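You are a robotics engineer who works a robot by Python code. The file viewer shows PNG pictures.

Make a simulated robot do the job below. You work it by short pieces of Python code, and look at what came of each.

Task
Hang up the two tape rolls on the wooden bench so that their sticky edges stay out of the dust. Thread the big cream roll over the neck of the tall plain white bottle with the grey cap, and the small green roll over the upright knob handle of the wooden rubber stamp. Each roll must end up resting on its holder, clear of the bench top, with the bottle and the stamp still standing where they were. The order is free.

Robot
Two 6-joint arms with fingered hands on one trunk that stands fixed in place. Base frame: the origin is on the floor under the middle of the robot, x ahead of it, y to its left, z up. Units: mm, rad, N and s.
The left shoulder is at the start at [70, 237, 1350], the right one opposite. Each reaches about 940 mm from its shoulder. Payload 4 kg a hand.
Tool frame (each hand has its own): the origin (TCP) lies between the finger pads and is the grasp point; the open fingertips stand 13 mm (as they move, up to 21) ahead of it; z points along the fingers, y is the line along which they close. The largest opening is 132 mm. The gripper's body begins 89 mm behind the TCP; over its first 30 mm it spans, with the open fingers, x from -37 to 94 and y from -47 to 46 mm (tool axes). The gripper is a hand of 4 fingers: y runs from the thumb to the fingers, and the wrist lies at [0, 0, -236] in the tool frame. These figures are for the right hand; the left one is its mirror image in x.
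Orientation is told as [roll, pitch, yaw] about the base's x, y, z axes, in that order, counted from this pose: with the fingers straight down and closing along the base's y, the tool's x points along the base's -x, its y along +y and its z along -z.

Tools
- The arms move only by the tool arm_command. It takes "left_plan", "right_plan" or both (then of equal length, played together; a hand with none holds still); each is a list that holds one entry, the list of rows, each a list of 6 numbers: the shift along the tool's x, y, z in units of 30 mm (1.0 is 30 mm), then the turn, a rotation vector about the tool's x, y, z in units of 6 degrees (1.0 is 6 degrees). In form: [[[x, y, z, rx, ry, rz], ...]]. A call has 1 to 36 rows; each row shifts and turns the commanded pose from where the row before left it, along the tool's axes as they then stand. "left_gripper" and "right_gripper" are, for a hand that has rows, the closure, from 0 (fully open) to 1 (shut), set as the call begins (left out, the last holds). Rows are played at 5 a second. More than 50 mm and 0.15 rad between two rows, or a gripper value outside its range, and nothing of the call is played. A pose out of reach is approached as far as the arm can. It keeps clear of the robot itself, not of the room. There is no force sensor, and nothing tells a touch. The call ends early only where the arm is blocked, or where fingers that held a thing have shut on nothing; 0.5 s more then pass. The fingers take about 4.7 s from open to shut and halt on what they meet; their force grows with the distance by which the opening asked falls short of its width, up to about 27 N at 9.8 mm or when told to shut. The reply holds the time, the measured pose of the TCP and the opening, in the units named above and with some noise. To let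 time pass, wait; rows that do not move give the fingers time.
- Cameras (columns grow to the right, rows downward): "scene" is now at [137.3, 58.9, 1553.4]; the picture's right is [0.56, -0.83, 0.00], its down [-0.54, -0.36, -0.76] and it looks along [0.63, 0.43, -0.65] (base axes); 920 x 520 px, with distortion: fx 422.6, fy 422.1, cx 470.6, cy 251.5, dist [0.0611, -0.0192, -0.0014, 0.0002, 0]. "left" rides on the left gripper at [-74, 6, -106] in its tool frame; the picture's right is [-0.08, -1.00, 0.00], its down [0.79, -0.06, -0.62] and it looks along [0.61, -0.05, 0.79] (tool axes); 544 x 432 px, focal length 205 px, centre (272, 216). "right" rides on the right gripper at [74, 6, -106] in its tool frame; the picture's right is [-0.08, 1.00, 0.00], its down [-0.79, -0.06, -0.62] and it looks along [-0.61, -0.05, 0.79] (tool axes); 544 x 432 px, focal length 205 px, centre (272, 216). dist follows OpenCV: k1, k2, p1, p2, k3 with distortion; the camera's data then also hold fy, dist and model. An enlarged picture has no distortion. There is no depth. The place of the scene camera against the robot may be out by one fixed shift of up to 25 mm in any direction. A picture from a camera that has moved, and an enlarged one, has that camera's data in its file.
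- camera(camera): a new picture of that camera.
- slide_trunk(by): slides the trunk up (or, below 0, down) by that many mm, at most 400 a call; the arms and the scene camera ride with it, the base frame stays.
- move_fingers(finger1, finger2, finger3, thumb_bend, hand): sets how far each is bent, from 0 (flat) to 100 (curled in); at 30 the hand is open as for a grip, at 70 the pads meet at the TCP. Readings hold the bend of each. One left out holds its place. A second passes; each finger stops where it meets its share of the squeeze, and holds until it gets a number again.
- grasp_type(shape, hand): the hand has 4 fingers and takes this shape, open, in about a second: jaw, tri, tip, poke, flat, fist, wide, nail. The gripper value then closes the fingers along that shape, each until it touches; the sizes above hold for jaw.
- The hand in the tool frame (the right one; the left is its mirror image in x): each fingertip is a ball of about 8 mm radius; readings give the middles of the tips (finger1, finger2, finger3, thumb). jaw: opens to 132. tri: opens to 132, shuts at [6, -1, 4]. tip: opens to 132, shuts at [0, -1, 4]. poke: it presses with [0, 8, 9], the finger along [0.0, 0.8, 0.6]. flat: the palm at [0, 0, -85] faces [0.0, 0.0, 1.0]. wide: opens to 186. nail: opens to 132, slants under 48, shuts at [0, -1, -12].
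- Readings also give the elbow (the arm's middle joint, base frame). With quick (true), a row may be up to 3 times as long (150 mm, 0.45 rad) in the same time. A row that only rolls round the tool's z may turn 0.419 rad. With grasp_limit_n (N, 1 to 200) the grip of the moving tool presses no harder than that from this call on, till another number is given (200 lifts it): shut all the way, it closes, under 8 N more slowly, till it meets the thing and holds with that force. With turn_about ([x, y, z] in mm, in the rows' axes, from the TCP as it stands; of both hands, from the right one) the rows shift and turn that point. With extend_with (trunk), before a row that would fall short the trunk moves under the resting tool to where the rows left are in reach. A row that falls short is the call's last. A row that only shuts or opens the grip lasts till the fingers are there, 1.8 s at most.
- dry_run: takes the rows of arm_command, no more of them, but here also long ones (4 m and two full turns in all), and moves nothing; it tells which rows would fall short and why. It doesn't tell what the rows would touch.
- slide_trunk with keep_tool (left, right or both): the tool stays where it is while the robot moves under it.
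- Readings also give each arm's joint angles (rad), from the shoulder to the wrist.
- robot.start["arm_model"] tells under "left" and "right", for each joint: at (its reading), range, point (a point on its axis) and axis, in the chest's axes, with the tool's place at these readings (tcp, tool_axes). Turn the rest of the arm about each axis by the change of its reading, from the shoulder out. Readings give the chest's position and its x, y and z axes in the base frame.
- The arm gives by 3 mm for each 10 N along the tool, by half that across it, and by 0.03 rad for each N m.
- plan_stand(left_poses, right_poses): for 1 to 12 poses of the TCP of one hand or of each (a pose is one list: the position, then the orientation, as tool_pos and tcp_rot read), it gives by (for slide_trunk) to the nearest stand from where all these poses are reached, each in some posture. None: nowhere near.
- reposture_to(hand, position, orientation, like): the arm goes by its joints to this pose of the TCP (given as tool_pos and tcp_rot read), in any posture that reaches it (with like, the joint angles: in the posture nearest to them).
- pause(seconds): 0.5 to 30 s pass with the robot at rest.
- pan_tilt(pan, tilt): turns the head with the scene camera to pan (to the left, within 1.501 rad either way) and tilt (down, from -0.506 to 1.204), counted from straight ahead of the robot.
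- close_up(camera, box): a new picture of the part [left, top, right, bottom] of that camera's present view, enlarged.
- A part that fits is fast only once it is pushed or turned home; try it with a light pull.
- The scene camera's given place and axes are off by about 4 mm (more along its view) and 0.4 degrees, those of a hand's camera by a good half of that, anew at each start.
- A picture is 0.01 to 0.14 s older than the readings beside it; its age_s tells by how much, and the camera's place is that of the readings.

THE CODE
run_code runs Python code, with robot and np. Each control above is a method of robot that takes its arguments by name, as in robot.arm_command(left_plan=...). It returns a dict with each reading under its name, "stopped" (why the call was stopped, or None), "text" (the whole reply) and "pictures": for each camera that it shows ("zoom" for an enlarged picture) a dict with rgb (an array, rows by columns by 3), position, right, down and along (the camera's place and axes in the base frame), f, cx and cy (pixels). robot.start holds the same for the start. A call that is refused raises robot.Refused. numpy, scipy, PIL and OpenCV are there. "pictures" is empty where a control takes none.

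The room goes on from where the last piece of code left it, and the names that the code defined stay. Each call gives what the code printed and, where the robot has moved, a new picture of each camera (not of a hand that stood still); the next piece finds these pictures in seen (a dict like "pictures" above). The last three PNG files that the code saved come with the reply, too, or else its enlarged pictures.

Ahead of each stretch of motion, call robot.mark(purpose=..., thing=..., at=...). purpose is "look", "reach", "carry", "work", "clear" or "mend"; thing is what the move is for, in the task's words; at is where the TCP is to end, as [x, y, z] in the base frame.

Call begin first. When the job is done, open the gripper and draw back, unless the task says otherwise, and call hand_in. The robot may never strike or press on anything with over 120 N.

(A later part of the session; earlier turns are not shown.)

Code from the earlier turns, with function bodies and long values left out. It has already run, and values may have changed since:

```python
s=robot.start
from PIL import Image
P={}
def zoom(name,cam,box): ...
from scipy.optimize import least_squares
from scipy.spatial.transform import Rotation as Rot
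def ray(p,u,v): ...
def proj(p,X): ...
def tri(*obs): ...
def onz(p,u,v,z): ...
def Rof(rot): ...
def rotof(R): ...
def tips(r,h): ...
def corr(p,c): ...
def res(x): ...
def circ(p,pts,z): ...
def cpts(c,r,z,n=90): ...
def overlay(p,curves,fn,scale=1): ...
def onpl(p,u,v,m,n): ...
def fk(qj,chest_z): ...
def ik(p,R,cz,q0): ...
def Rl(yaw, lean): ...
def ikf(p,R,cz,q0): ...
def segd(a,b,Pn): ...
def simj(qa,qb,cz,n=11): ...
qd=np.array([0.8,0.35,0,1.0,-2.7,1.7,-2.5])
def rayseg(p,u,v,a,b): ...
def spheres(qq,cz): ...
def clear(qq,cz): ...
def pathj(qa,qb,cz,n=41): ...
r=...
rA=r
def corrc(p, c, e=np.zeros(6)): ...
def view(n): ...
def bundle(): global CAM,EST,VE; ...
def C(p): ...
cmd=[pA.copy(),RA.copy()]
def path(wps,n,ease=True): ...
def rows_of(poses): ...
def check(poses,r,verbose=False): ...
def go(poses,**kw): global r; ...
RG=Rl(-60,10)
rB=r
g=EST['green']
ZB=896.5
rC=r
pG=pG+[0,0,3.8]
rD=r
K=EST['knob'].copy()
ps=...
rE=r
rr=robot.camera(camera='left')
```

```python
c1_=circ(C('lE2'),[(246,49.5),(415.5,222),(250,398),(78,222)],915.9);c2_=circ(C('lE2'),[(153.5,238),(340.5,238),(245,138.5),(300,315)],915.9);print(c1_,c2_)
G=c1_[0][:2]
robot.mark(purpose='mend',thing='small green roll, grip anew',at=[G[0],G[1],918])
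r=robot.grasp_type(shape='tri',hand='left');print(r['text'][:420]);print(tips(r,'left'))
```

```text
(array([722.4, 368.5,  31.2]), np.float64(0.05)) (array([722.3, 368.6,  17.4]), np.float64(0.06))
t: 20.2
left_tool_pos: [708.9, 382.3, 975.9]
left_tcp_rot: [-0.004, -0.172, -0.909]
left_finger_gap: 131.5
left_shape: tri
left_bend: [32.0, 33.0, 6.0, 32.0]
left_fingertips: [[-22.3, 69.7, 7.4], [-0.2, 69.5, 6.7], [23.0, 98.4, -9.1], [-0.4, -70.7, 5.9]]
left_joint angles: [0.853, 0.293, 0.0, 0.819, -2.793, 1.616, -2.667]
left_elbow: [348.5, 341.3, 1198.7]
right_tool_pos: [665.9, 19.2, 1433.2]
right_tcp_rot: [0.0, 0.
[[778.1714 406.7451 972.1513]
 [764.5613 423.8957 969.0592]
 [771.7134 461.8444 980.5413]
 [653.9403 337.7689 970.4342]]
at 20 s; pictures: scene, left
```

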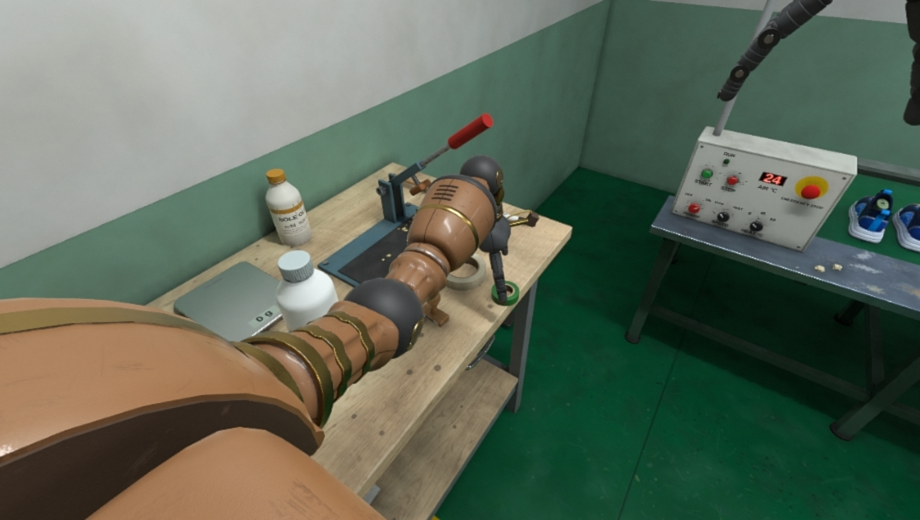

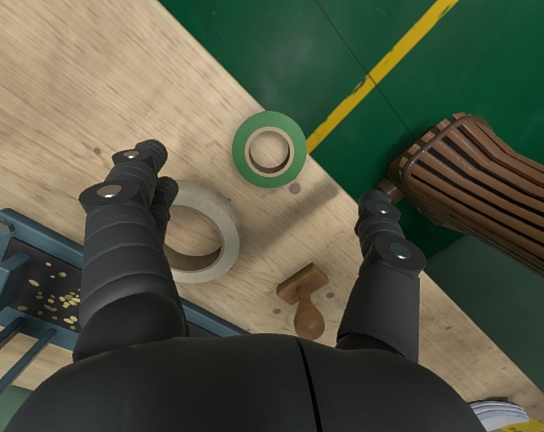

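```python
rF=r
zoom('lF1','left',[145,170,255,290]);zoom('lF2','left',[250,255,360,343]);zoom('lF3','left',[215,105,335,201])
RG=Rl(-61,10)
pG=np.r_[G,912.8]-5*RG[:,2]+6*np.r_[RG[:2,0],0]
ps=path([(pG+[-2,1,25],RG),(pG,RG)],8);check(ps,r);print(pG)
```

```text
lF1 {'position': array([ 747. ,  342.7, 1091.2]), 'right': array([-0.7401, -0.6723,  0.0163]), 'down': array([-0.5869,  0.6577,  0.4723]), 'along': array([-0.3283,  0.3399, -0.8813]), 'f': 738.5, 'cx': 531.2, 'cy': 165.6, 'age_s': 0.031, 'rgb': (432, 544, 3)}
lF2 {'position': array([ 747. ,  342.7, 1091.2]), 'right': array([-0.7401, -0.6723,  0.0163]), 'down': array([-0.5869,  0.6577,  0.4723]), 'along': array([-0.3283,  0.3399, -0.8813]), 'f': 1007.0, 'cx': 110.0, 'cy': -191.5, 'age_s': 0.031, 'rgb': (432, 544, 3)}
lF3 {'position': array([ 747. ,  342.7, 1091.2]), 'right': array([-0.7401, -0.6723,  0.0163]), 'down': array([-0.5869,  0.6577,  0.4723]), 'along': array([-0.3283,  0.3399, -0.8813]), 'f': 923.1, 'cx': 258.5, 'cy': 499.5, 'age_s': 0.031, 'rgb': (432, 544, 3)}
min [  0.848   0.255   0.395  -2.83    1.362  -2.906   0.    125.     73.   ] 
max [  0.994   0.292   0.825  -2.791   1.616  -2.677   0.    150.     93.   ] 
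step 11.0 0.038
every row is in reach
left fingertips at the last pose, as now bent (base frame): [[792.0, 388.0, 915.0], [780.0, 407.0, 911.0], [793.0, 443.0, 922.0], [658.0, 339.0, 913.0]]
[719.1144 374.4274 917.724 ]
at 20 s; pictures: scene, 057_zoom.png, 058_zoom.png, 059_zoom.png
```

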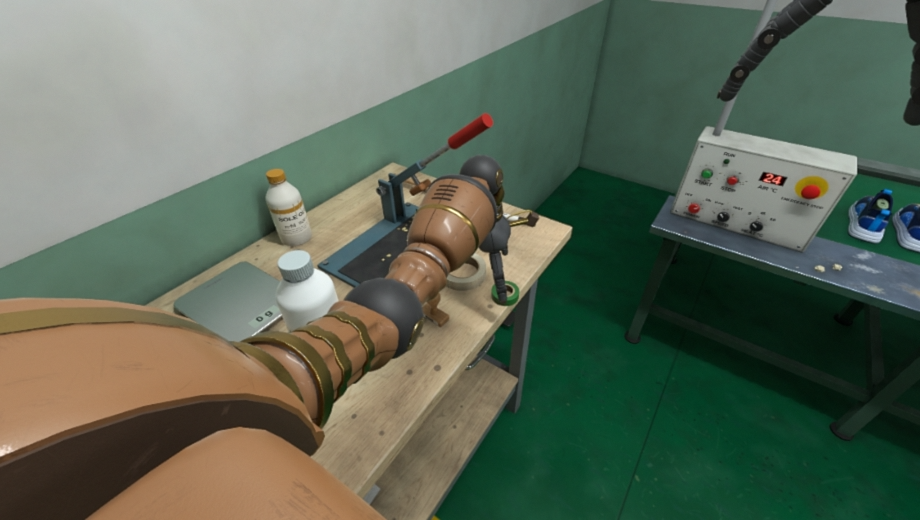

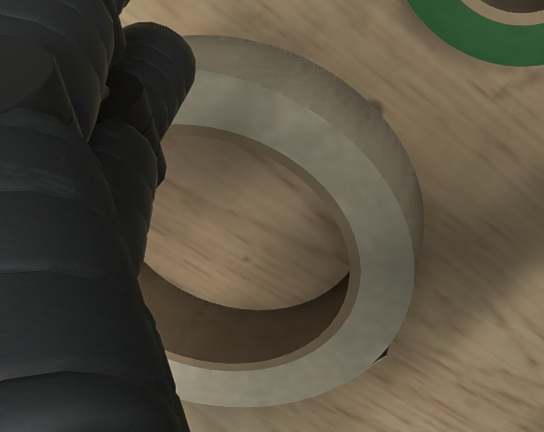

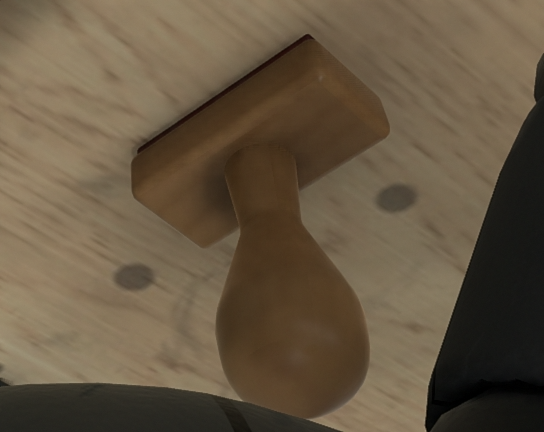

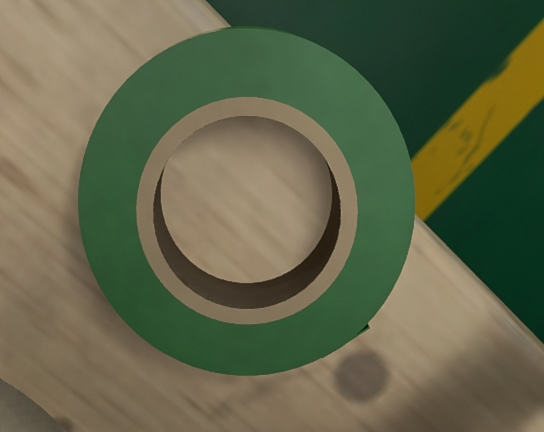

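```python
pairs=[(s,'l0'),(rA,'lA'),(rB,'lB1'),(rC,'lC1'),(rD,'lD'),(rE,'lE1'),(rF,'lF1')]
def camtool():
    global CT,CR
    ts=[];Rs=[]
    for rr,n in pairs:
        R=Rof(rr['left_tcp_rot']);p=P[n];ts.append(R.T@(p['position']-rr['left_tool_pos']));Rs.append(R.T@np.stack([p['right'],p['down'],p['along']],1))
    print(np.array(ts).round(1));CT=np.clip(np.mean(ts,0),[-74.5,5.5,-106.5],[-73.5,6.5,-105.5]);CR=Rot.from_matrix(Rs).mean().as_matrix();print(np.mean(ts,0))
camtool()
def tcp(n):
    p=P[n];R=Rot.from_matrix(np.stack([p['right'],p['down'],p['along']],1)@CR.T).as_matrix();return p['position']-R@CT,R
for rr,n in pairs+[(rD,'lD1')]:
    p,R=tcp(n);print(n,p.round(1),rotof(R).round(4),(p+np.array(rr['left_fingertips'])@R.T)[:,2].round(1))
print(cmd[0],rotof(cmd[1]))
```

```text
[[ -73.8    4.4 -105.5]
 [ -74.4    5.2 -105.3]
 [ -73.     6.1 -105. ]
 [ -72.2    5.4 -103.9]
 [ -73.5    5.  -106.4]
 [ -74.5    7.2 -104.9]
 [ -73.6    5.3 -104.3]]
[ -73.5583    5.5103 -105.0257]
l0 [ 279.5  391.3 1403.4] [ 0.0011 -0.0019  0.0019] [1398.4 1398.5 1398.5 1398.9]
lA [ 670.7  369.8 1078.5] [ 0.0031 -0.2597 -0.7316] [1079.7 1074.  1068.  1073.8]
lB1 [721.6 371.8 964.7] [ 0.0022 -0.1752 -1.0471] [963.7 960.2 955.9 960.5]
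lC1 [724.7 372.1 916.2] [ 0.0124 -0.171  -1.047 ] [915.6 912.2 908.1 911.5]
lD [724.2 371.5 918.9] [ 0.0052 -0.1741 -1.0456] [918.  913.7 910.3 914.4]
lE1 [709.  381.9 974.6] [-0.003  -0.173  -0.9077] [972.9 969.1 965.4 970.5]
lF1 [709.  381.9 974.6] [-0.0031 -0.1731 -0.9077] [971.  967.9 979.3 969.1]
lD1 [724.2 371.5 918.9] [ 0.0052 -0.1741 -1.0456] [918.  913.7 910.3 914.4]
[706.6634 381.9118 976.724 ] [ 0.     -0.1745 -0.9076]
at 20 s; pictures: none, as the robot has not moved
```

```python
pG=pG+[-1.3,0.3,0]
robot.mark(purpose='mend',thing='small green roll, grip anew',at=pG.round(1).tolist())
go(path([(pG+[-2,1,25],RG),(pG,RG)],8),left_gripper=0.37)
P['lG']=robot.camera(camera='left')['pictures']['left'];pairs.append((r,'lG'))
p_,R_=tcp('lG');print(p_,p_+np.array(r['left_fingertips'])@R_.T, R_.T@(np.r_[G,910]-p_))
tz=(p_+np.array(r['left_fingertips'])@R_.T)[1,2]
if 909.8<tz<914 and r['stopped'] is None:
    go([(pG,RG)]*4,left_gripper=1.0,grasp_limit_n=12)
    P['lH']=robot.camera(camera='left')['pictures']['left'];pairs.append((r,'lH'))
    zoom('lH1','left',[190,120,360,256])
```

```text
stopped None t 22.3 pos [719.0, 374.8, 916.6] err [ 1.2  0.1 -1.1] [0.0027 0.0004 0.0038]
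gap 82.8 [45.0, 45.0, 3.0, 46.0] [[-22.6, 50.0, 6.4], [-1.0, 49.0, 4.9], [23.2, 99.8, -10.4], [-0.1, -51.2, 4.7]] [0.99, 0.257, 0.0, 0.403, -2.829, 1.363, -2.901] [0.3, 0.7, 1399.7]
[719.0528 375.5743 914.9076] [[774.1021 379.5831 912.6218]
 [762.7252 397.896  910.3822]
 [794.1237 445.7762 921.4269]
 [674.816  349.8043 910.1593]] [-6.8482 -0.5435  6.1758]
stopped None t 25.6 pos [718.6, 374.4, 916.8] err [ 0.8 -0.3 -0.9] [0.0027 0.0004 0.0038]
gap 52.1 [62.0, 61.0, 16.0, 48.0] [[-22.8, 20.4, 4.6], [0.8, 23.1, 4.4], [23.3, 86.7, 0.1], [-0.5, -48.1, 2.8]] [0.983, 0.257, 0.0, 0.415, -2.829, 1.37, -2.897] [0.1, 0.9, 1399.7]
lH1 {'position': array([ 749.7,  330.2, 1031.7]), 'right': array([-0.8337, -0.5521,  0.0108]), 'down': array([-0.4824,  0.7377,  0.4723]), 'along': array([-0.2688,  0.3886, -0.8814]), 'f': 651.6, 'cx': 262.5, 'cy': 304.9, 'age_s': 0.025, 'rgb': (432, 544, 3)}
at 26 s; pictures: scene, left, 066_zoom.png
```

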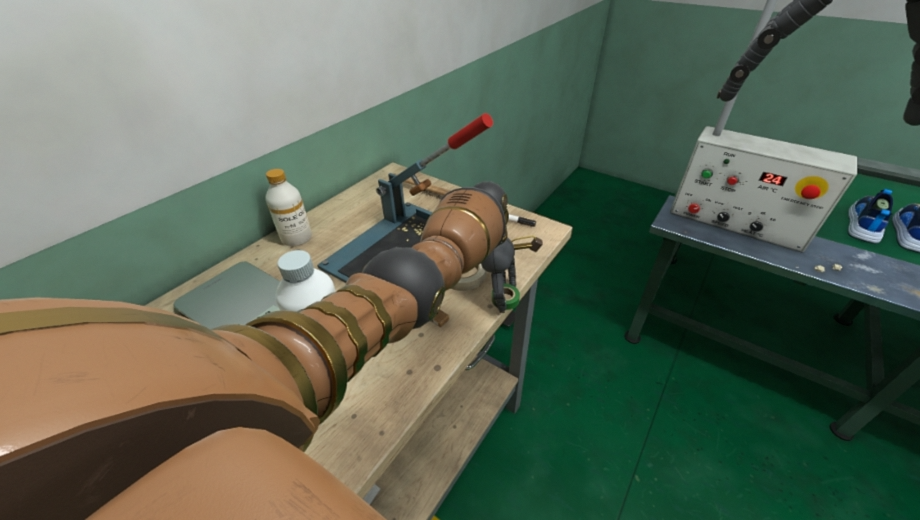

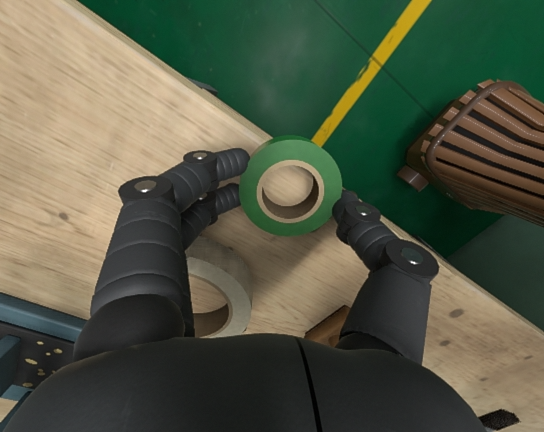

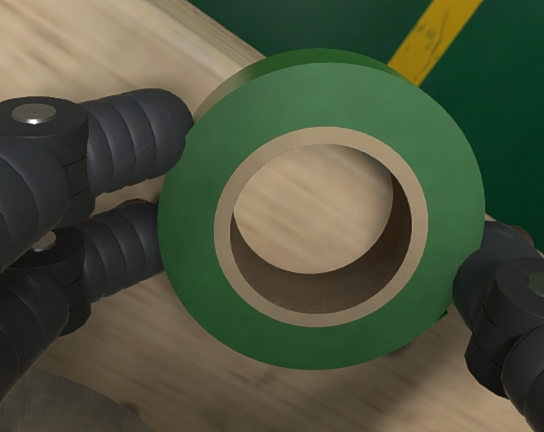

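```python
from scipy.ndimage import map_coordinates,gaussian_filter
def ring(x,rad,h,a):
    R=Rot.from_rotvec([x[3],x[4],0]).as_matrix()
    return x[:3]+np.stack([rad*np.cos(a),rad*np.sin(a),np.full(len(a),-h)],1)@R.T
def fitring(cam,obs,x0):
    def f(x):
        R=Rot.from_rotvec([x[3],x[4],0]).as_matrix();n=R[:,2];o=[]
        for rad,h,uv in obs:
            c=x[:3]-h*n
            for u,v in uv:o.append(np.linalg.norm(onpl(cam,u,v,c,n)-c)-rad)
        return o
    so=least_squares(f,x0,loss='soft_l1',f_scale=0.1,x_scale=[1,1,1,.02,.02]);return so.x,np.median(np.abs(so.fun))
def refine(cam,x,circs,w=5):
    im=gaussian_filter(cam['rgb'].astype(float),(0.8,0.8,0))
    for it in range(3):
        obs=[]
        n=Rot.from_rotvec([x[3],x[4],0]).as_matrix()[:,2]
        for rad,h,kind in circs:
            a=np.linspace(0,2*np.pi,72,endpoint=False);X=ring(x,rad,h,a);uv=proj(cam,X);nn=proj(cam,ring(x,rad+.1,h,a))-uv;nn/=np.linalg.norm(nn,axis=1)[:,None];L=[]
            for q,m in zip(uv,nn):
                if not(5<q[0]<im.shape[1]-5 and 5<q[1]<im.shape[0]-5):continue
                if h:
                    d=np.linalg.norm(onpl(cam,*q,x[:3],n)-x[:3])
                    if (kind=='in' and d>rad-1.5) or (kind=='out' and d<rad+1.5):continue
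                t=np.arange(-w,w+.01,.25);S=q+t[:,None]*m
                v=np.stack([map_coordinates(im[...,k],[S[:,1]-.5,S[:,0]-.5],order=1) for k in range(3)],1)
                gr=np.linalg.norm(v[4:]-v[:-4],axis=1);i=gr.argmax()
                if gr[i]>6 and 0<i<len(gr)-1:L.append(S[i+2])
            obs.append((rad,h,L))
        x,e=fitring(cam,obs,x);w=3
    return x,e,[len(o[2]) for o in obs]
def show(cam,x,circs,fn='a.png'):
    a=np.linspace(0,2*np.pi,90);overlay(cam,[ring(x,rad,h,a) for rad,h,_ in circs],fn,2)
print('core',circ(C('lB1'),[(125.5,232),(247,114.5),(368,232),(247,350.5)],915.9))
GC=[(31.15,0,''),(20.5,0,''),(17.4,0,''),(17.4,19.2,'in'),(31.15,19.2,'out')]
print('flat check',refine(C('lF3'),np.r_[G,915.9,0,0],GC),refine(C('lD1'),np.r_[723,370.7,915.9,0,0],GC))
xg,e=fitring(C('lH1'),[(31.15,0,[(330,63),(485,205),(315,370),(158,210)]),(17.4,0,[(322,143.5),(411.5,224),(317,313),(231,233)]),(17.4,19.2,[(310,274),(393,190)]),(31.15,19.2,[(320,48)])],np.r_[G,916,0,0]);print(xg,e)
xg,e,n=refine(C('lH1'),xg,GC);print(xg,e,n,np.degrees(xg[3:]));show(C('lH1'),xg,GC)
p_,R_=tcp('lH1');print(p_,R_.T@(xg[:3]-p_))
zoom('rH1','right',[375,65,465,137]);Image.fromarray(P['rH1']['rgb']).resize((1088,864)).save('b.png')
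zoom('sH1','scene',[470,260,550,325]);Image.fromarray(P['sH1']['rgb']).save('c.png')
```

```text
core (array([723.1, 370.8,  20.5]), np.float64(0.0))
flat check (array([722.2728, 368.5871, 915.8206,   0.0065,  -0.0002]), np.float64(0.02602289826768711), [71, 72, 71, 35, 0]) (array([723.3546, 370.7683, 916.9425,   0.0044,  -0.0004]), np.float64(0.044165707820422284), [67, 72, 66, 33, 17])
[712.5077 363.1868 915.4828   0.006    0.0009] 0.08272357640338157
[712.5068 363.2149 915.6863   0.0041  -0.003 ] 0.0467347815422432 [64, 72, 70, 34, 14] [ 0.2355 -0.1709]
[718.6154 375.0789 915.1193] [ -7.3642 -11.1219   0.6801]
rH1 {'position': array([ 592.5,   24.9, 1538.6]), 'right': array([ 0.0773,  0.9971, -0.0012]), 'down': array([ 0.7848, -0.06  ,  0.6168]), 'along': array([ 0.6149, -0.0486, -0.7871]), 'f': 1230.8, 'cx': -616.0, 'cy': 906.0, 'age_s': 0.049, 'rgb': (432, 544, 3)}
sH1 {'position': array([ 137.7,   58.9, 1603.5]), 'right': array([ 0.5595, -0.8288, -0.0002]), 'down': array([-0.5356, -0.3614, -0.7633]), 'along': array([ 0.6326,  0.4271, -0.6461]), 'f': 3362.6, 'cx': 146.9, 'cy': -67.7, 'age_s': 0.055, 'rgb': (518, 920, 3)}
at 26 s; pictures: a.png, b.png, c.png
```

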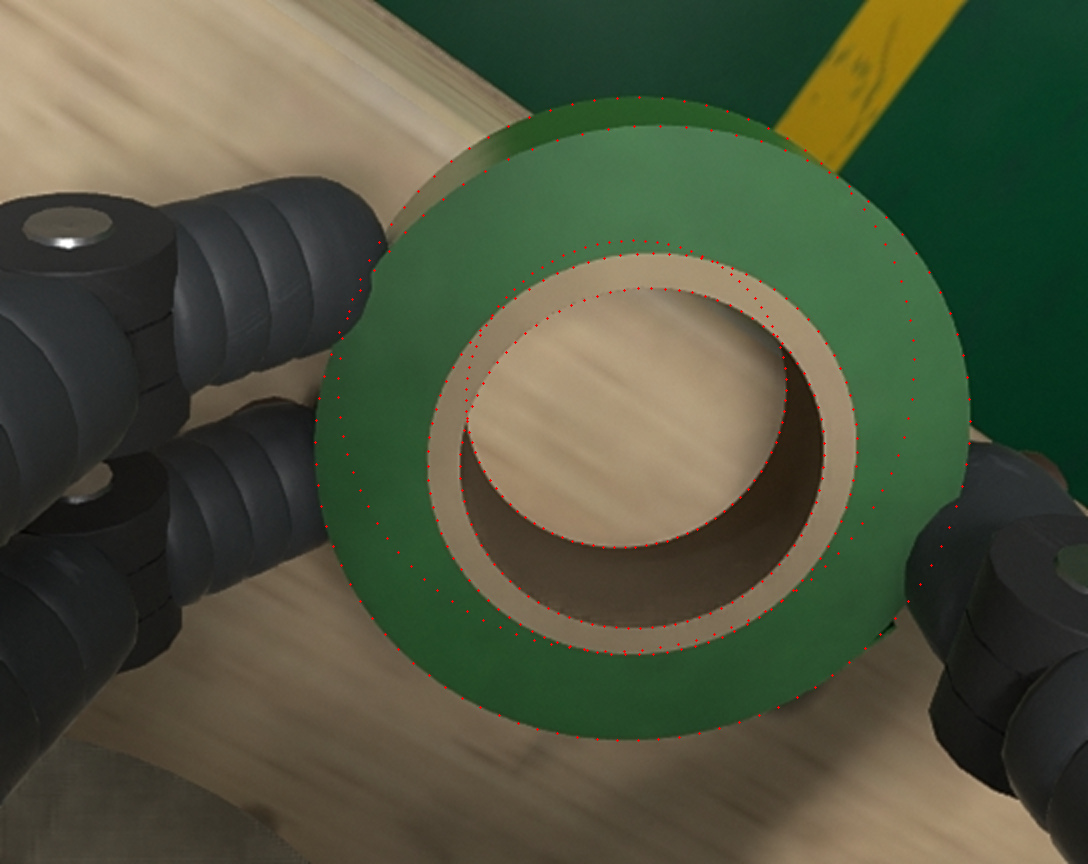

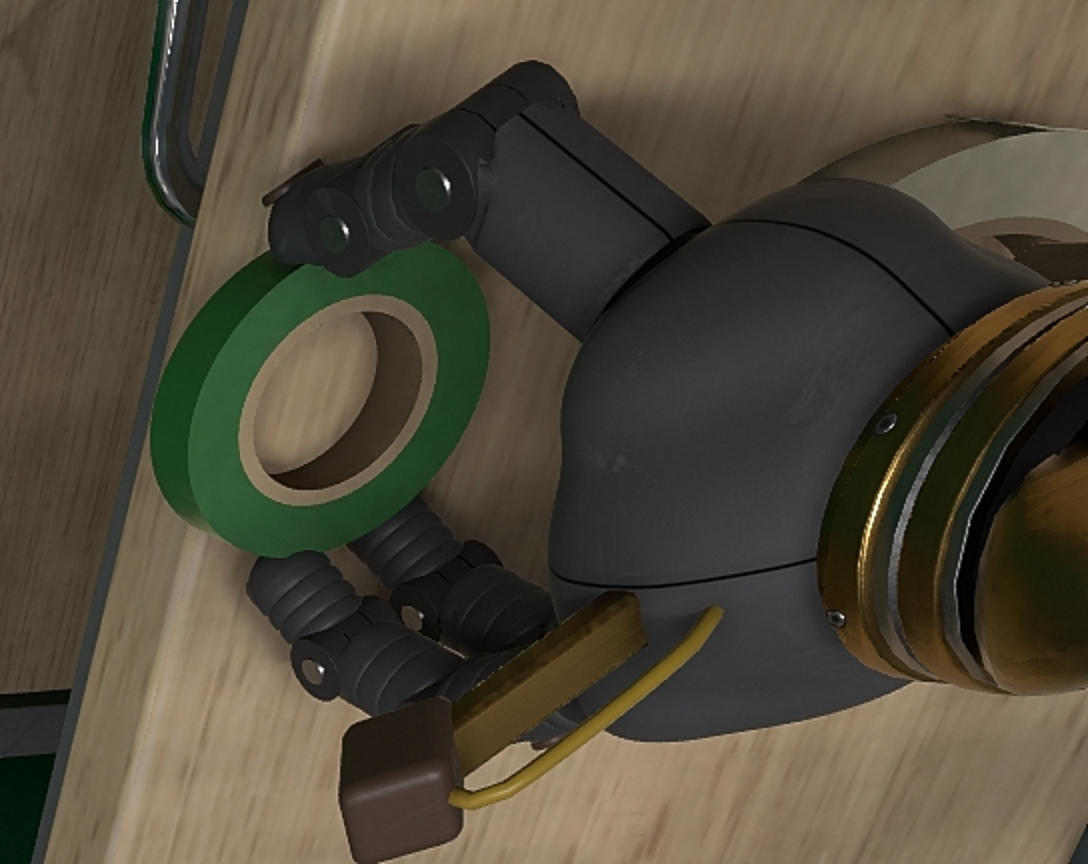

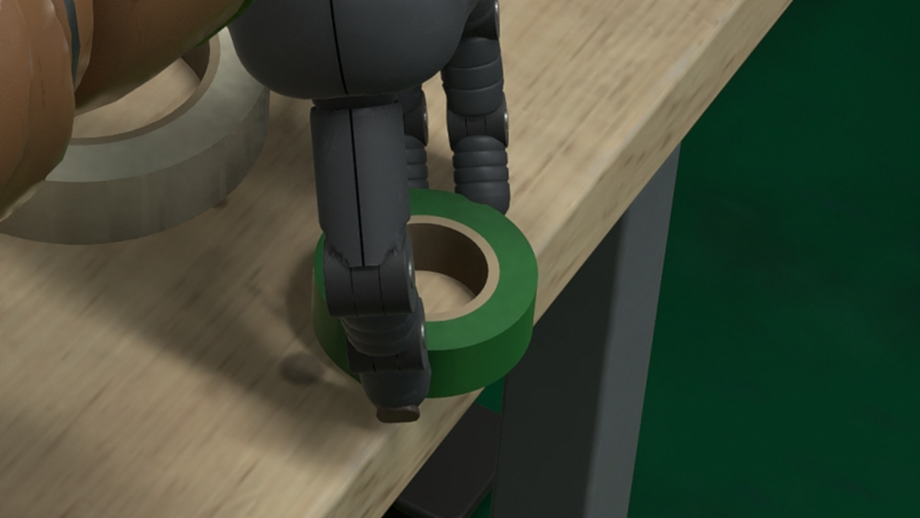

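```python
BOT=np.array([379.2,554.])
gin=R_.T@(xg[:3]-p_)
# knob profile from the sharp scene close-up and the hand views
def axdist(cam,u,v,c):
    o,d=ray(cam,u,v);n=np.array([-d[1],d[0]]);n/=np.linalg.norm(n);t=(c-o[:2])@d[:2]/(d[:2]@d[:2]);return (o[:2]-c)@n,o[2]+t*d[2]
sil=[('s5',319.5,204),('s5',457,208),('lA2',180,259),('lA2',301,268),('lF2',216,342),('lF2',368,330),('lF2',239,225),('lF2',300.5,215),('s5',363,300),('s5',427,298),('lB2',247,265),('lB2',308,248)]
for p,u,v in sil:print(p,np.round(axdist(C(p),u,v,K[:2]),1))
for yaw in (40,45,50,55):
    RS=Rl(yaw,10)
    for zz in (936,1005):
        pS=np.r_[(K-RS@gin)[:2],zz];qq,e=ikf(pS,RS,1400,qd);print(yaw,pS.round(1),qq.round(3),clear(qq,1400))
```

```text
s5 [ 15.6 961.1]
s5 [-15.6 956.3]
lA2 [-15.6 960.4]
lA2 [ 15.7 959.9]
lF2 [-15.6 958. ]
lF2 [ 16.1 960. ]
lF2 [ -7.1 929.3]
lF2 [  7.5 929. ]
s5 [  7.6 928.7]
s5 [ -7.4 927.5]
lB2 [ -7.4 929.1]
lB2 [  7.1 927.9]
40 [570.5 465.9 936. ] [ 0.332  0.498  0.     1.472 -2.763  1.675 -0.94 ] {'bot': 22, 'lev': 191}
40 [ 570.5  465.9 1005. ] [ 0.386  0.553  0.     1.585 -2.702  1.834 -0.903] {'bot': 31, 'lev': 164}
45 [570.2 464.8 936. ] [ 0.337  0.487  0.     1.47  -2.786  1.688 -0.856] {'bot': 25, 'lev': 193}
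45 [ 570.2  464.8 1005. ] [ 0.392  0.541  0.     1.583 -2.727  1.848 -0.822] {'bot': 36, 'lev': 167}
50 [570.  463.6 936. ] [ 0.344  0.476  0.     1.466 -2.809  1.701 -0.772] {'bot': 29, 'lev': 196}
50 [ 570.   463.6 1005. ] [ 0.4    0.528  0.     1.579 -2.751  1.863 -0.742] {'bot': 40, 'lev': 171}
55 [570.  462.5 936. ] [ 0.352  0.465  0.     1.46  -2.83   1.715 -0.689] {'bot': 33, 'lev': 199}
55 [ 570.   462.5 1005. ] [ 0.408  0.515  0.     1.573 -2.775  1.877 -0.662] {'bot': 44, 'lev': 174}
at 26 s; pictures: none, as the robot has not moved
```

```python
RS=Rl(50,10);pS=np.r_[(K-RS@gin)[:2],1008]
robot.mark(purpose='carry',thing='small green roll onto the stamp handle',at=[round(pS[0],1),round(pS[1],1),935])
go([(pG+[0,0,4],RG),(pG+[0,0,12],RG),(pG+[0,1,22],RG)])
_=zoom('lI1','left',[190,120,360,256]);pairs.append((r,'lI1'))
p_,R_=tcp('lI1')
xg,e,n=refine(C('lI1'),np.r_[p_+R_@gin,0,0],GC);gin2=R_.T@(xg[:3]-p_);print(xg,e,n,gin2)
ok=np.linalg.norm(gin2-gin)<2.5 and e<0.1 and n[1]>65 and r['stopped'] is None
if ok:
    pS=np.r_[(K-RS@gin2)[:2],1008]
    ps=path([(np.array([700,384,985.]),Rl(-45,10)),(np.array([640,425,1014.]),Rl(-5,10)),(pS,RS)],24);check(ps,r)
else: show(C('lI1'),xg,GC)
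```

```text
stopped None t 26.5 pos [719.5, 376.1, 941.0] err [1.7 0.4 1.3] [ 0.0037 -0.0013  0.0042]
gap 51.9 [62.0, 61.0, 16.0, 48.0] [[-22.8, 20.4, 4.6], [0.8, 23.1, 4.4], [23.3, 86.7, 0.1], [-0.5, -48.1, 2.8]] [0.941, 0.267, 0.0, 0.565, -2.819, 1.473, -2.868] [-0.0, 0.9, 1399.7]
lI1 {'position': array([ 749.7,  332.1, 1056.8]), 'right': array([-0.8324, -0.554 ,  0.0118]), 'down': array([-0.4836,  0.7367,  0.4727]), 'along': array([-0.2706,  0.3878, -0.8811]), 'f': 651.6, 'cx': 262.5, 'cy': 304.9, 'age_s': 0.048, 'rgb': (432, 544, 3)}
[711.7254 365.4922 941.289    0.0009  -0.0145] 0.14318285850660573 [7, 15, 24, 3, 11] [ -6.7486 -11.3912   0.0969]
at 27 s; pictures: scene, left, a.png
```

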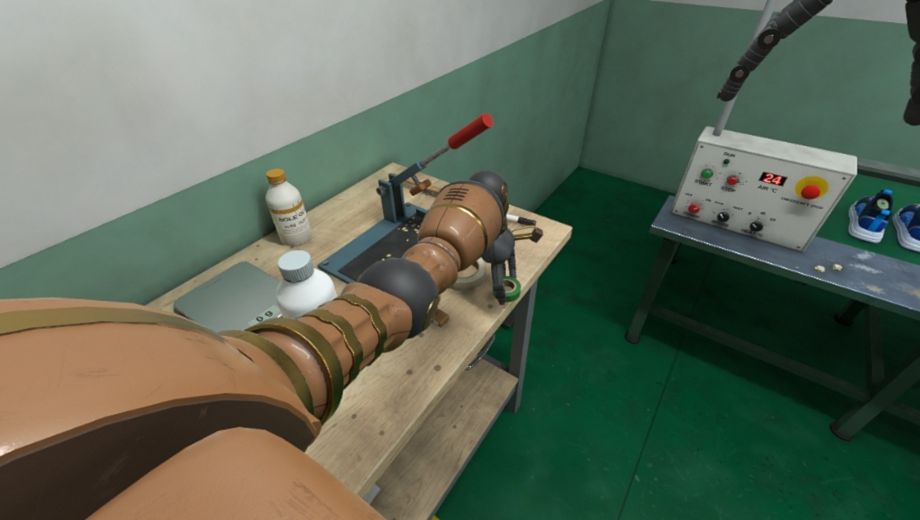

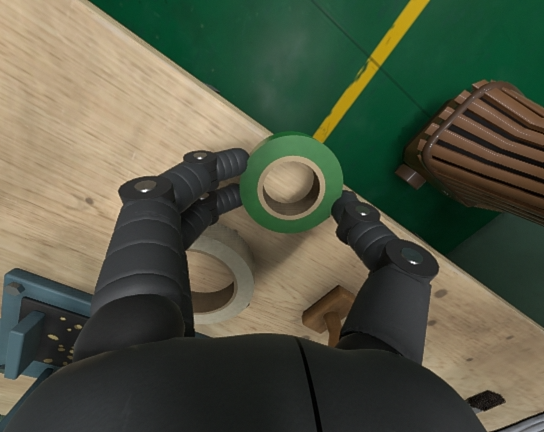

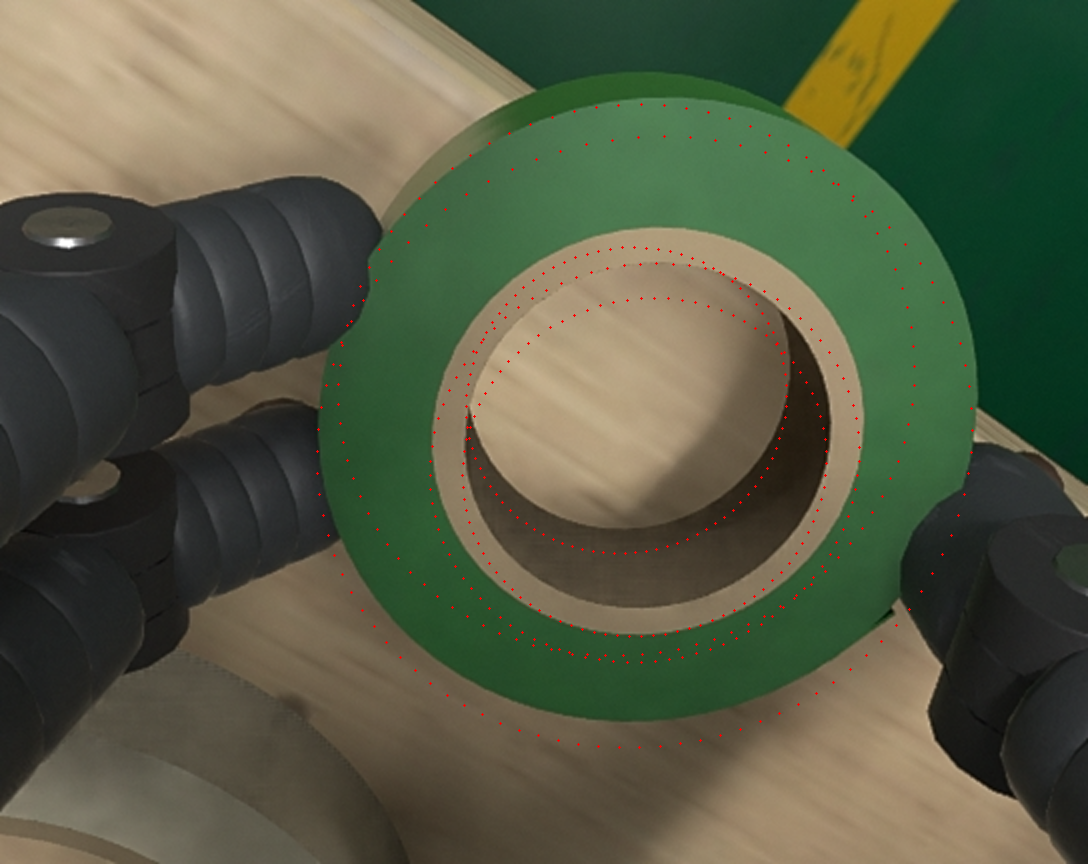

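```python
def inhand(n,x0):
    p_,R_=tcp(n);x,e,k=refine(C(n),x0,GC);nn=Rot.from_rotvec([x[3],x[4],0]).as_matrix()[:,2]
    print(n,x.round(3),round(e,3),k,'in hand',(R_.T@(x[:3]-p_)).round(2),(R_.T@nn).round(3));return x,R_.T@(x[:3]-p_),R_.T@nn
xg,e=fitring(C('lI1'),[(31.15,0,[(332,49),(488.5,195),(318,360.5),(160,205)]),(17.4,0,[(328,131),(415.5,213),(320,303.5),(233.5,220)]),(17.4,19.2,[(311,264),(395,185)]),(31.15,19.2,[(322,36)])],xg)
xg,gin,gn=inhand('lI1',xg)
_=zoom('lJ1','left',[190,120,360,256]);xg,gin,gn=inhand('lJ1',xg)
_=zoom('lJ2','left',[190,120,360,256]);xg,gin,gn=inhand('lJ2',xg)
show(C('lJ2'),xg,GC)
```

```text
lI1 [713.097 362.902 940.582   0.01   -0.013] 0.042 [65, 72, 69, 34, 12] in hand [ -9.51 -11.47   1.3 ] [-0.173 -0.014 -0.985]
lJ1 {'position': array([ 749.7,  332.1, 1056.8]), 'right': array([-0.8324, -0.554 ,  0.0118]), 'down': array([-0.4836,  0.7367,  0.4727]), 'along': array([-0.2706,  0.3878, -0.8811]), 'f': 651.6, 'cx': 262.5, 'cy': 304.9, 'age_s': 0.048, 'rgb': (432, 544, 3)}
lJ1 [713.097 362.902 940.574   0.01   -0.013] 0.044 [65, 72, 68, 34, 12] in hand [ -9.51 -11.47   1.3 ] [-0.174 -0.015 -0.985]
lJ2 {'position': array([ 749.7,  332.1, 1056.8]), 'right': array([-0.8324, -0.554 ,  0.0118]), 'down': array([-0.4836,  0.7367,  0.4727]), 'along': array([-0.2706,  0.3878, -0.8811]), 'f': 651.6, 'cx': 262.5, 'cy': 304.9, 'age_s': 0.048, 'rgb': (432, 544, 3)}
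lJ2 [713.096 362.902 940.584   0.01   -0.013] 0.042 [65, 72, 68, 34, 12] in hand [ -9.51 -11.47   1.29] [-0.173 -0.014 -0.985]
at 27 s; pictures: a.png
```

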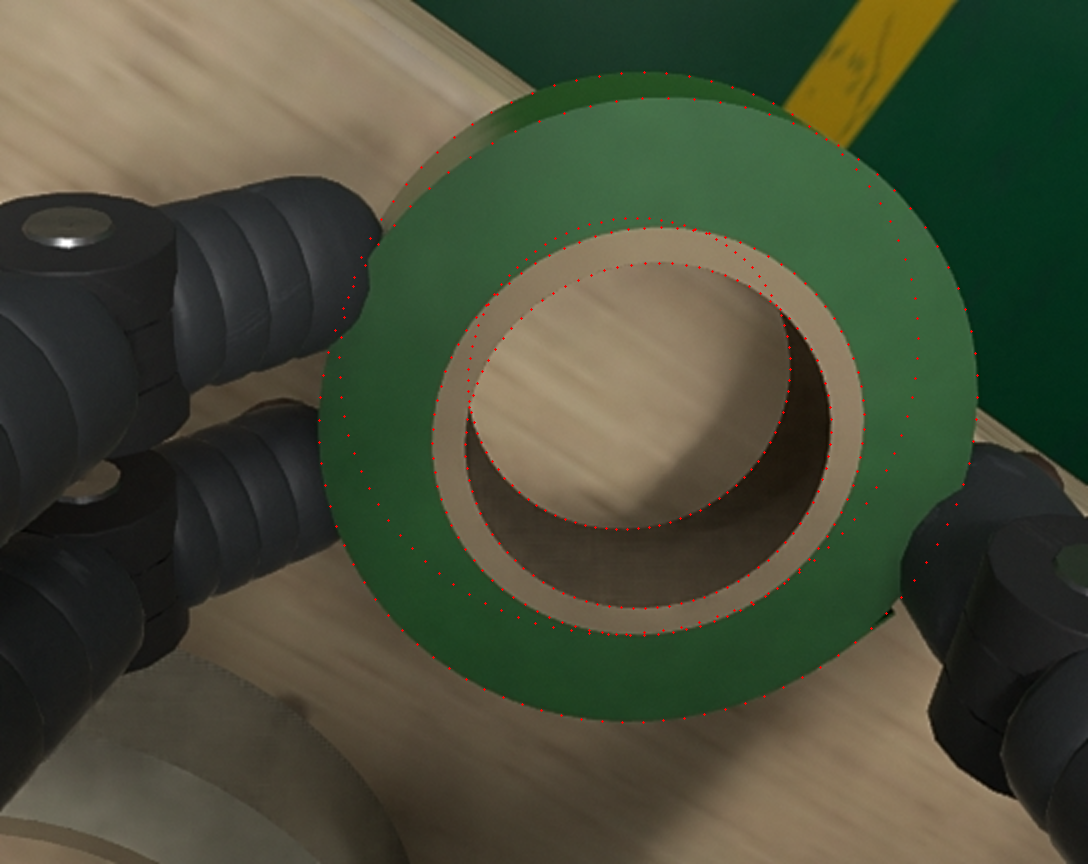

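```python
pS=np.r_[(K-RS@gin)[:2],1008]
ps=path([(np.array([698,394,985.]),Rl(-45,10)),(np.array([640,428,1014.]),Rl(-3,10)),(pS,RS)],23);check(ps,r)
rw=rows_of(ps)
qq=np.array(r['left_joint angles']);mn=999
for p,R in ps:
    qq,e=ikf(p,R,1400,qq);mn=min(mn,clear(qq,1400)['bot'])
if mn>30 and 'every row is in reach' in robot.dry_run(left_plan=[rw.tolist()])['text']:
    robot.mark(purpose='carry',thing='small green roll onto the stamp handle',at=[round(pS[0],1),round(pS[1],1),935])
    go(ps)
    _=zoom('lK1','left',[190,100,370,244]);pairs.append((r,'lK1'))
    def guess(n,gin,gn):
        p_,R_=tcp(n);m=R_@gn;return np.r_[p_+R_@gin,-m[1],m[0]]
    xg,gin,gn=inhand('lK1',guess('lK1',gin,gn));print(tcp('lK1')[0],cmd[0],K)
    show(C('lK1'),xg,GC)
```

```text
min [ 0.398  0.27   0.604 -2.813  1.493 -2.842  0.    40.    75.   ] 
max [  0.923   0.531   1.592  -2.728   1.873  -0.736   0.    138.    172.   ] 
step 12.3 0.124
every row is in reach
left fingertips at the last pose, as now bent (base frame): [[568.0, 494.0, 1007.0], [551.0, 478.0, 1003.0], [487.0, 501.0, 1004.0], [606.0, 432.0, 1005.0]]
stopped None t 31.6 pos [568.4, 462.2, 1007.7] err [ 0.1  0.  -0.3] [0.0037 0.0021 0.001 ]
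gap 51.8 [62.0, 61.0, 16.0, 48.0] [[-22.8, 20.4, 4.6], [0.8, 23.1, 4.4], [23.3, 86.7, 0.1], [-0.5, -48.1, 2.8]] [0.4, 0.531, 0.0, 1.593, -2.749, 1.878, -0.737] [0.1, 0.9, 1399.7]
lK1 {'position': array([ 598.7,  507.3, 1125.4]), 'right': array([ 0.8128, -0.5824,  0.009 ]), 'down': array([-0.5173, -0.7146,  0.471 ]), 'along': array([-0.2678, -0.3876, -0.8821]), 'f': 615.4, 'cx': 248.0, 'cy': 348.0, 'age_s': 0.043, 'rgb': (432, 544, 3)}
lK1 [ 582.698  462.525 1008.975    0.01     0.014] 0.044 [62, 72, 70, 34, 9] in hand [ -9.48 -11.45   1.37] [-0.174 -0.013 -0.985]
[ 567.7728  462.5324 1008.7347] [ 568.342   462.1586 1008.    ] [583.2937 462.1371 958.3397]
at 32 s; pictures: scene, left, a.png
```

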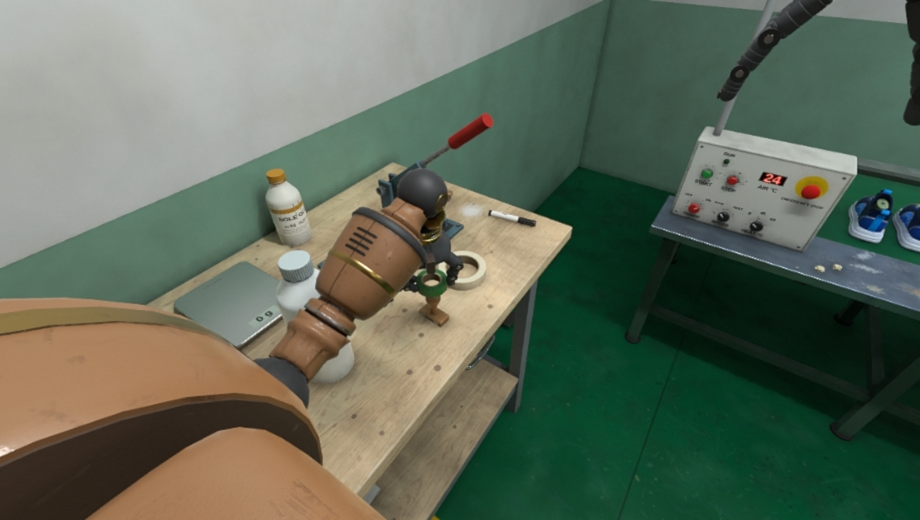

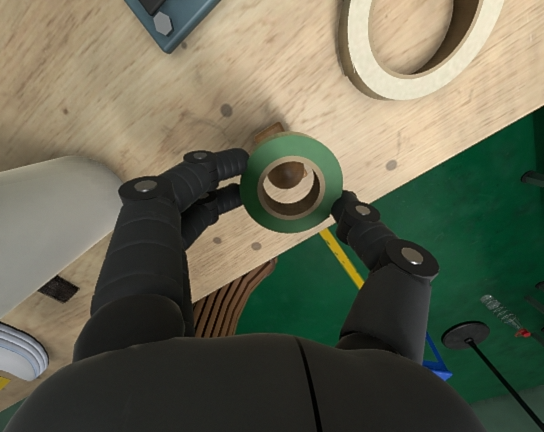

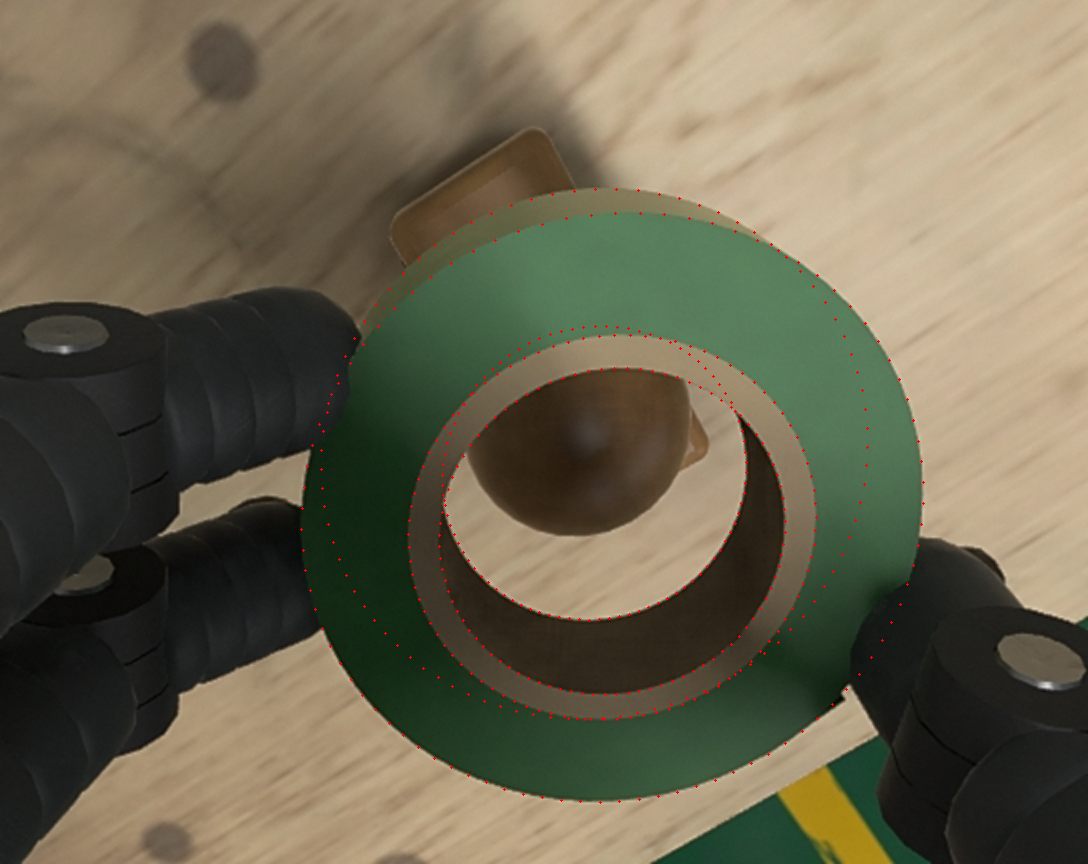

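```python
_=zoom('lK2','left',[320,0,544,180]);_=zoom('lK3','left',[190,190,310,286]);_=zoom('sK1','scene',[390,255,480,335])
def sph_outline(cam,c,rad):
    d=c-cam['position'];L=np.linalg.norm(d);d/=L;a=np.cross(d,[0,0,1]);a/=np.linalg.norm(a);b=np.cross(d,a);t=np.linspace(0,2*np.pi,60)
    return c-d*rad**2/L+rad*np.sqrt(1-(rad/L)**2)*(np.outer(np.cos(t),a)+np.outer(np.sin(t),b))
kn=[EST['knot1'],EST['knot2'],EST['knot3']];c=EST['cream']
overlay(C('lK1'),[kn,sph_outline(C('lK1'),K,15.65)],'a.png',2)
overlay(C('lK2'),[kn,cpts(c,c[3],c[2]),cpts(c,c[4],c[2])],'b.png',2)
a=np.linspace(0,2*np.pi,60)
overlay(C('sK1'),[kn,sph_outline(C('sK1'),K,15.65),ring(xg,31.15,0,a),ring(xg,17.4,0,a)],'c.png',1)
```

```text
lK2 {'position': array([ 598.7,  507.3, 1125.4]), 'right': array([ 0.8128, -0.5824,  0.009 ]), 'down': array([-0.5173, -0.7146,  0.471 ]), 'along': array([-0.2678, -0.3876, -0.8821]), 'f': 492.3, 'cx': -108.8, 'cy': 518.4, 'age_s': 0.043, 'rgb': (432, 544, 3)}
lK3 {'position': array([ 598.7,  507.3, 1125.4]), 'right': array([ 0.8128, -0.5824,  0.009 ]), 'down': array([-0.5173, -0.7146,  0.471 ]), 'along': array([-0.2678, -0.3876, -0.8821]), 'f': 923.1, 'cx': 371.0, 'cy': 117.0, 'age_s': 0.043, 'rgb': (432, 544, 3)}
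sK1 {'position': array([ 137.6,   59. , 1603.5]), 'right': array([ 0.5595, -0.8288, -0.0001]), 'down': array([-0.5355, -0.3614, -0.7633]), 'along': array([ 0.6326,  0.4271, -0.6461]), 'f': 2734.7, 'cx': 689.9, 'cy': -22.8, 'age_s': 0.039, 'rgb': (518, 920, 3)}
at 32 s; pictures: a.png, b.png, c.png
```

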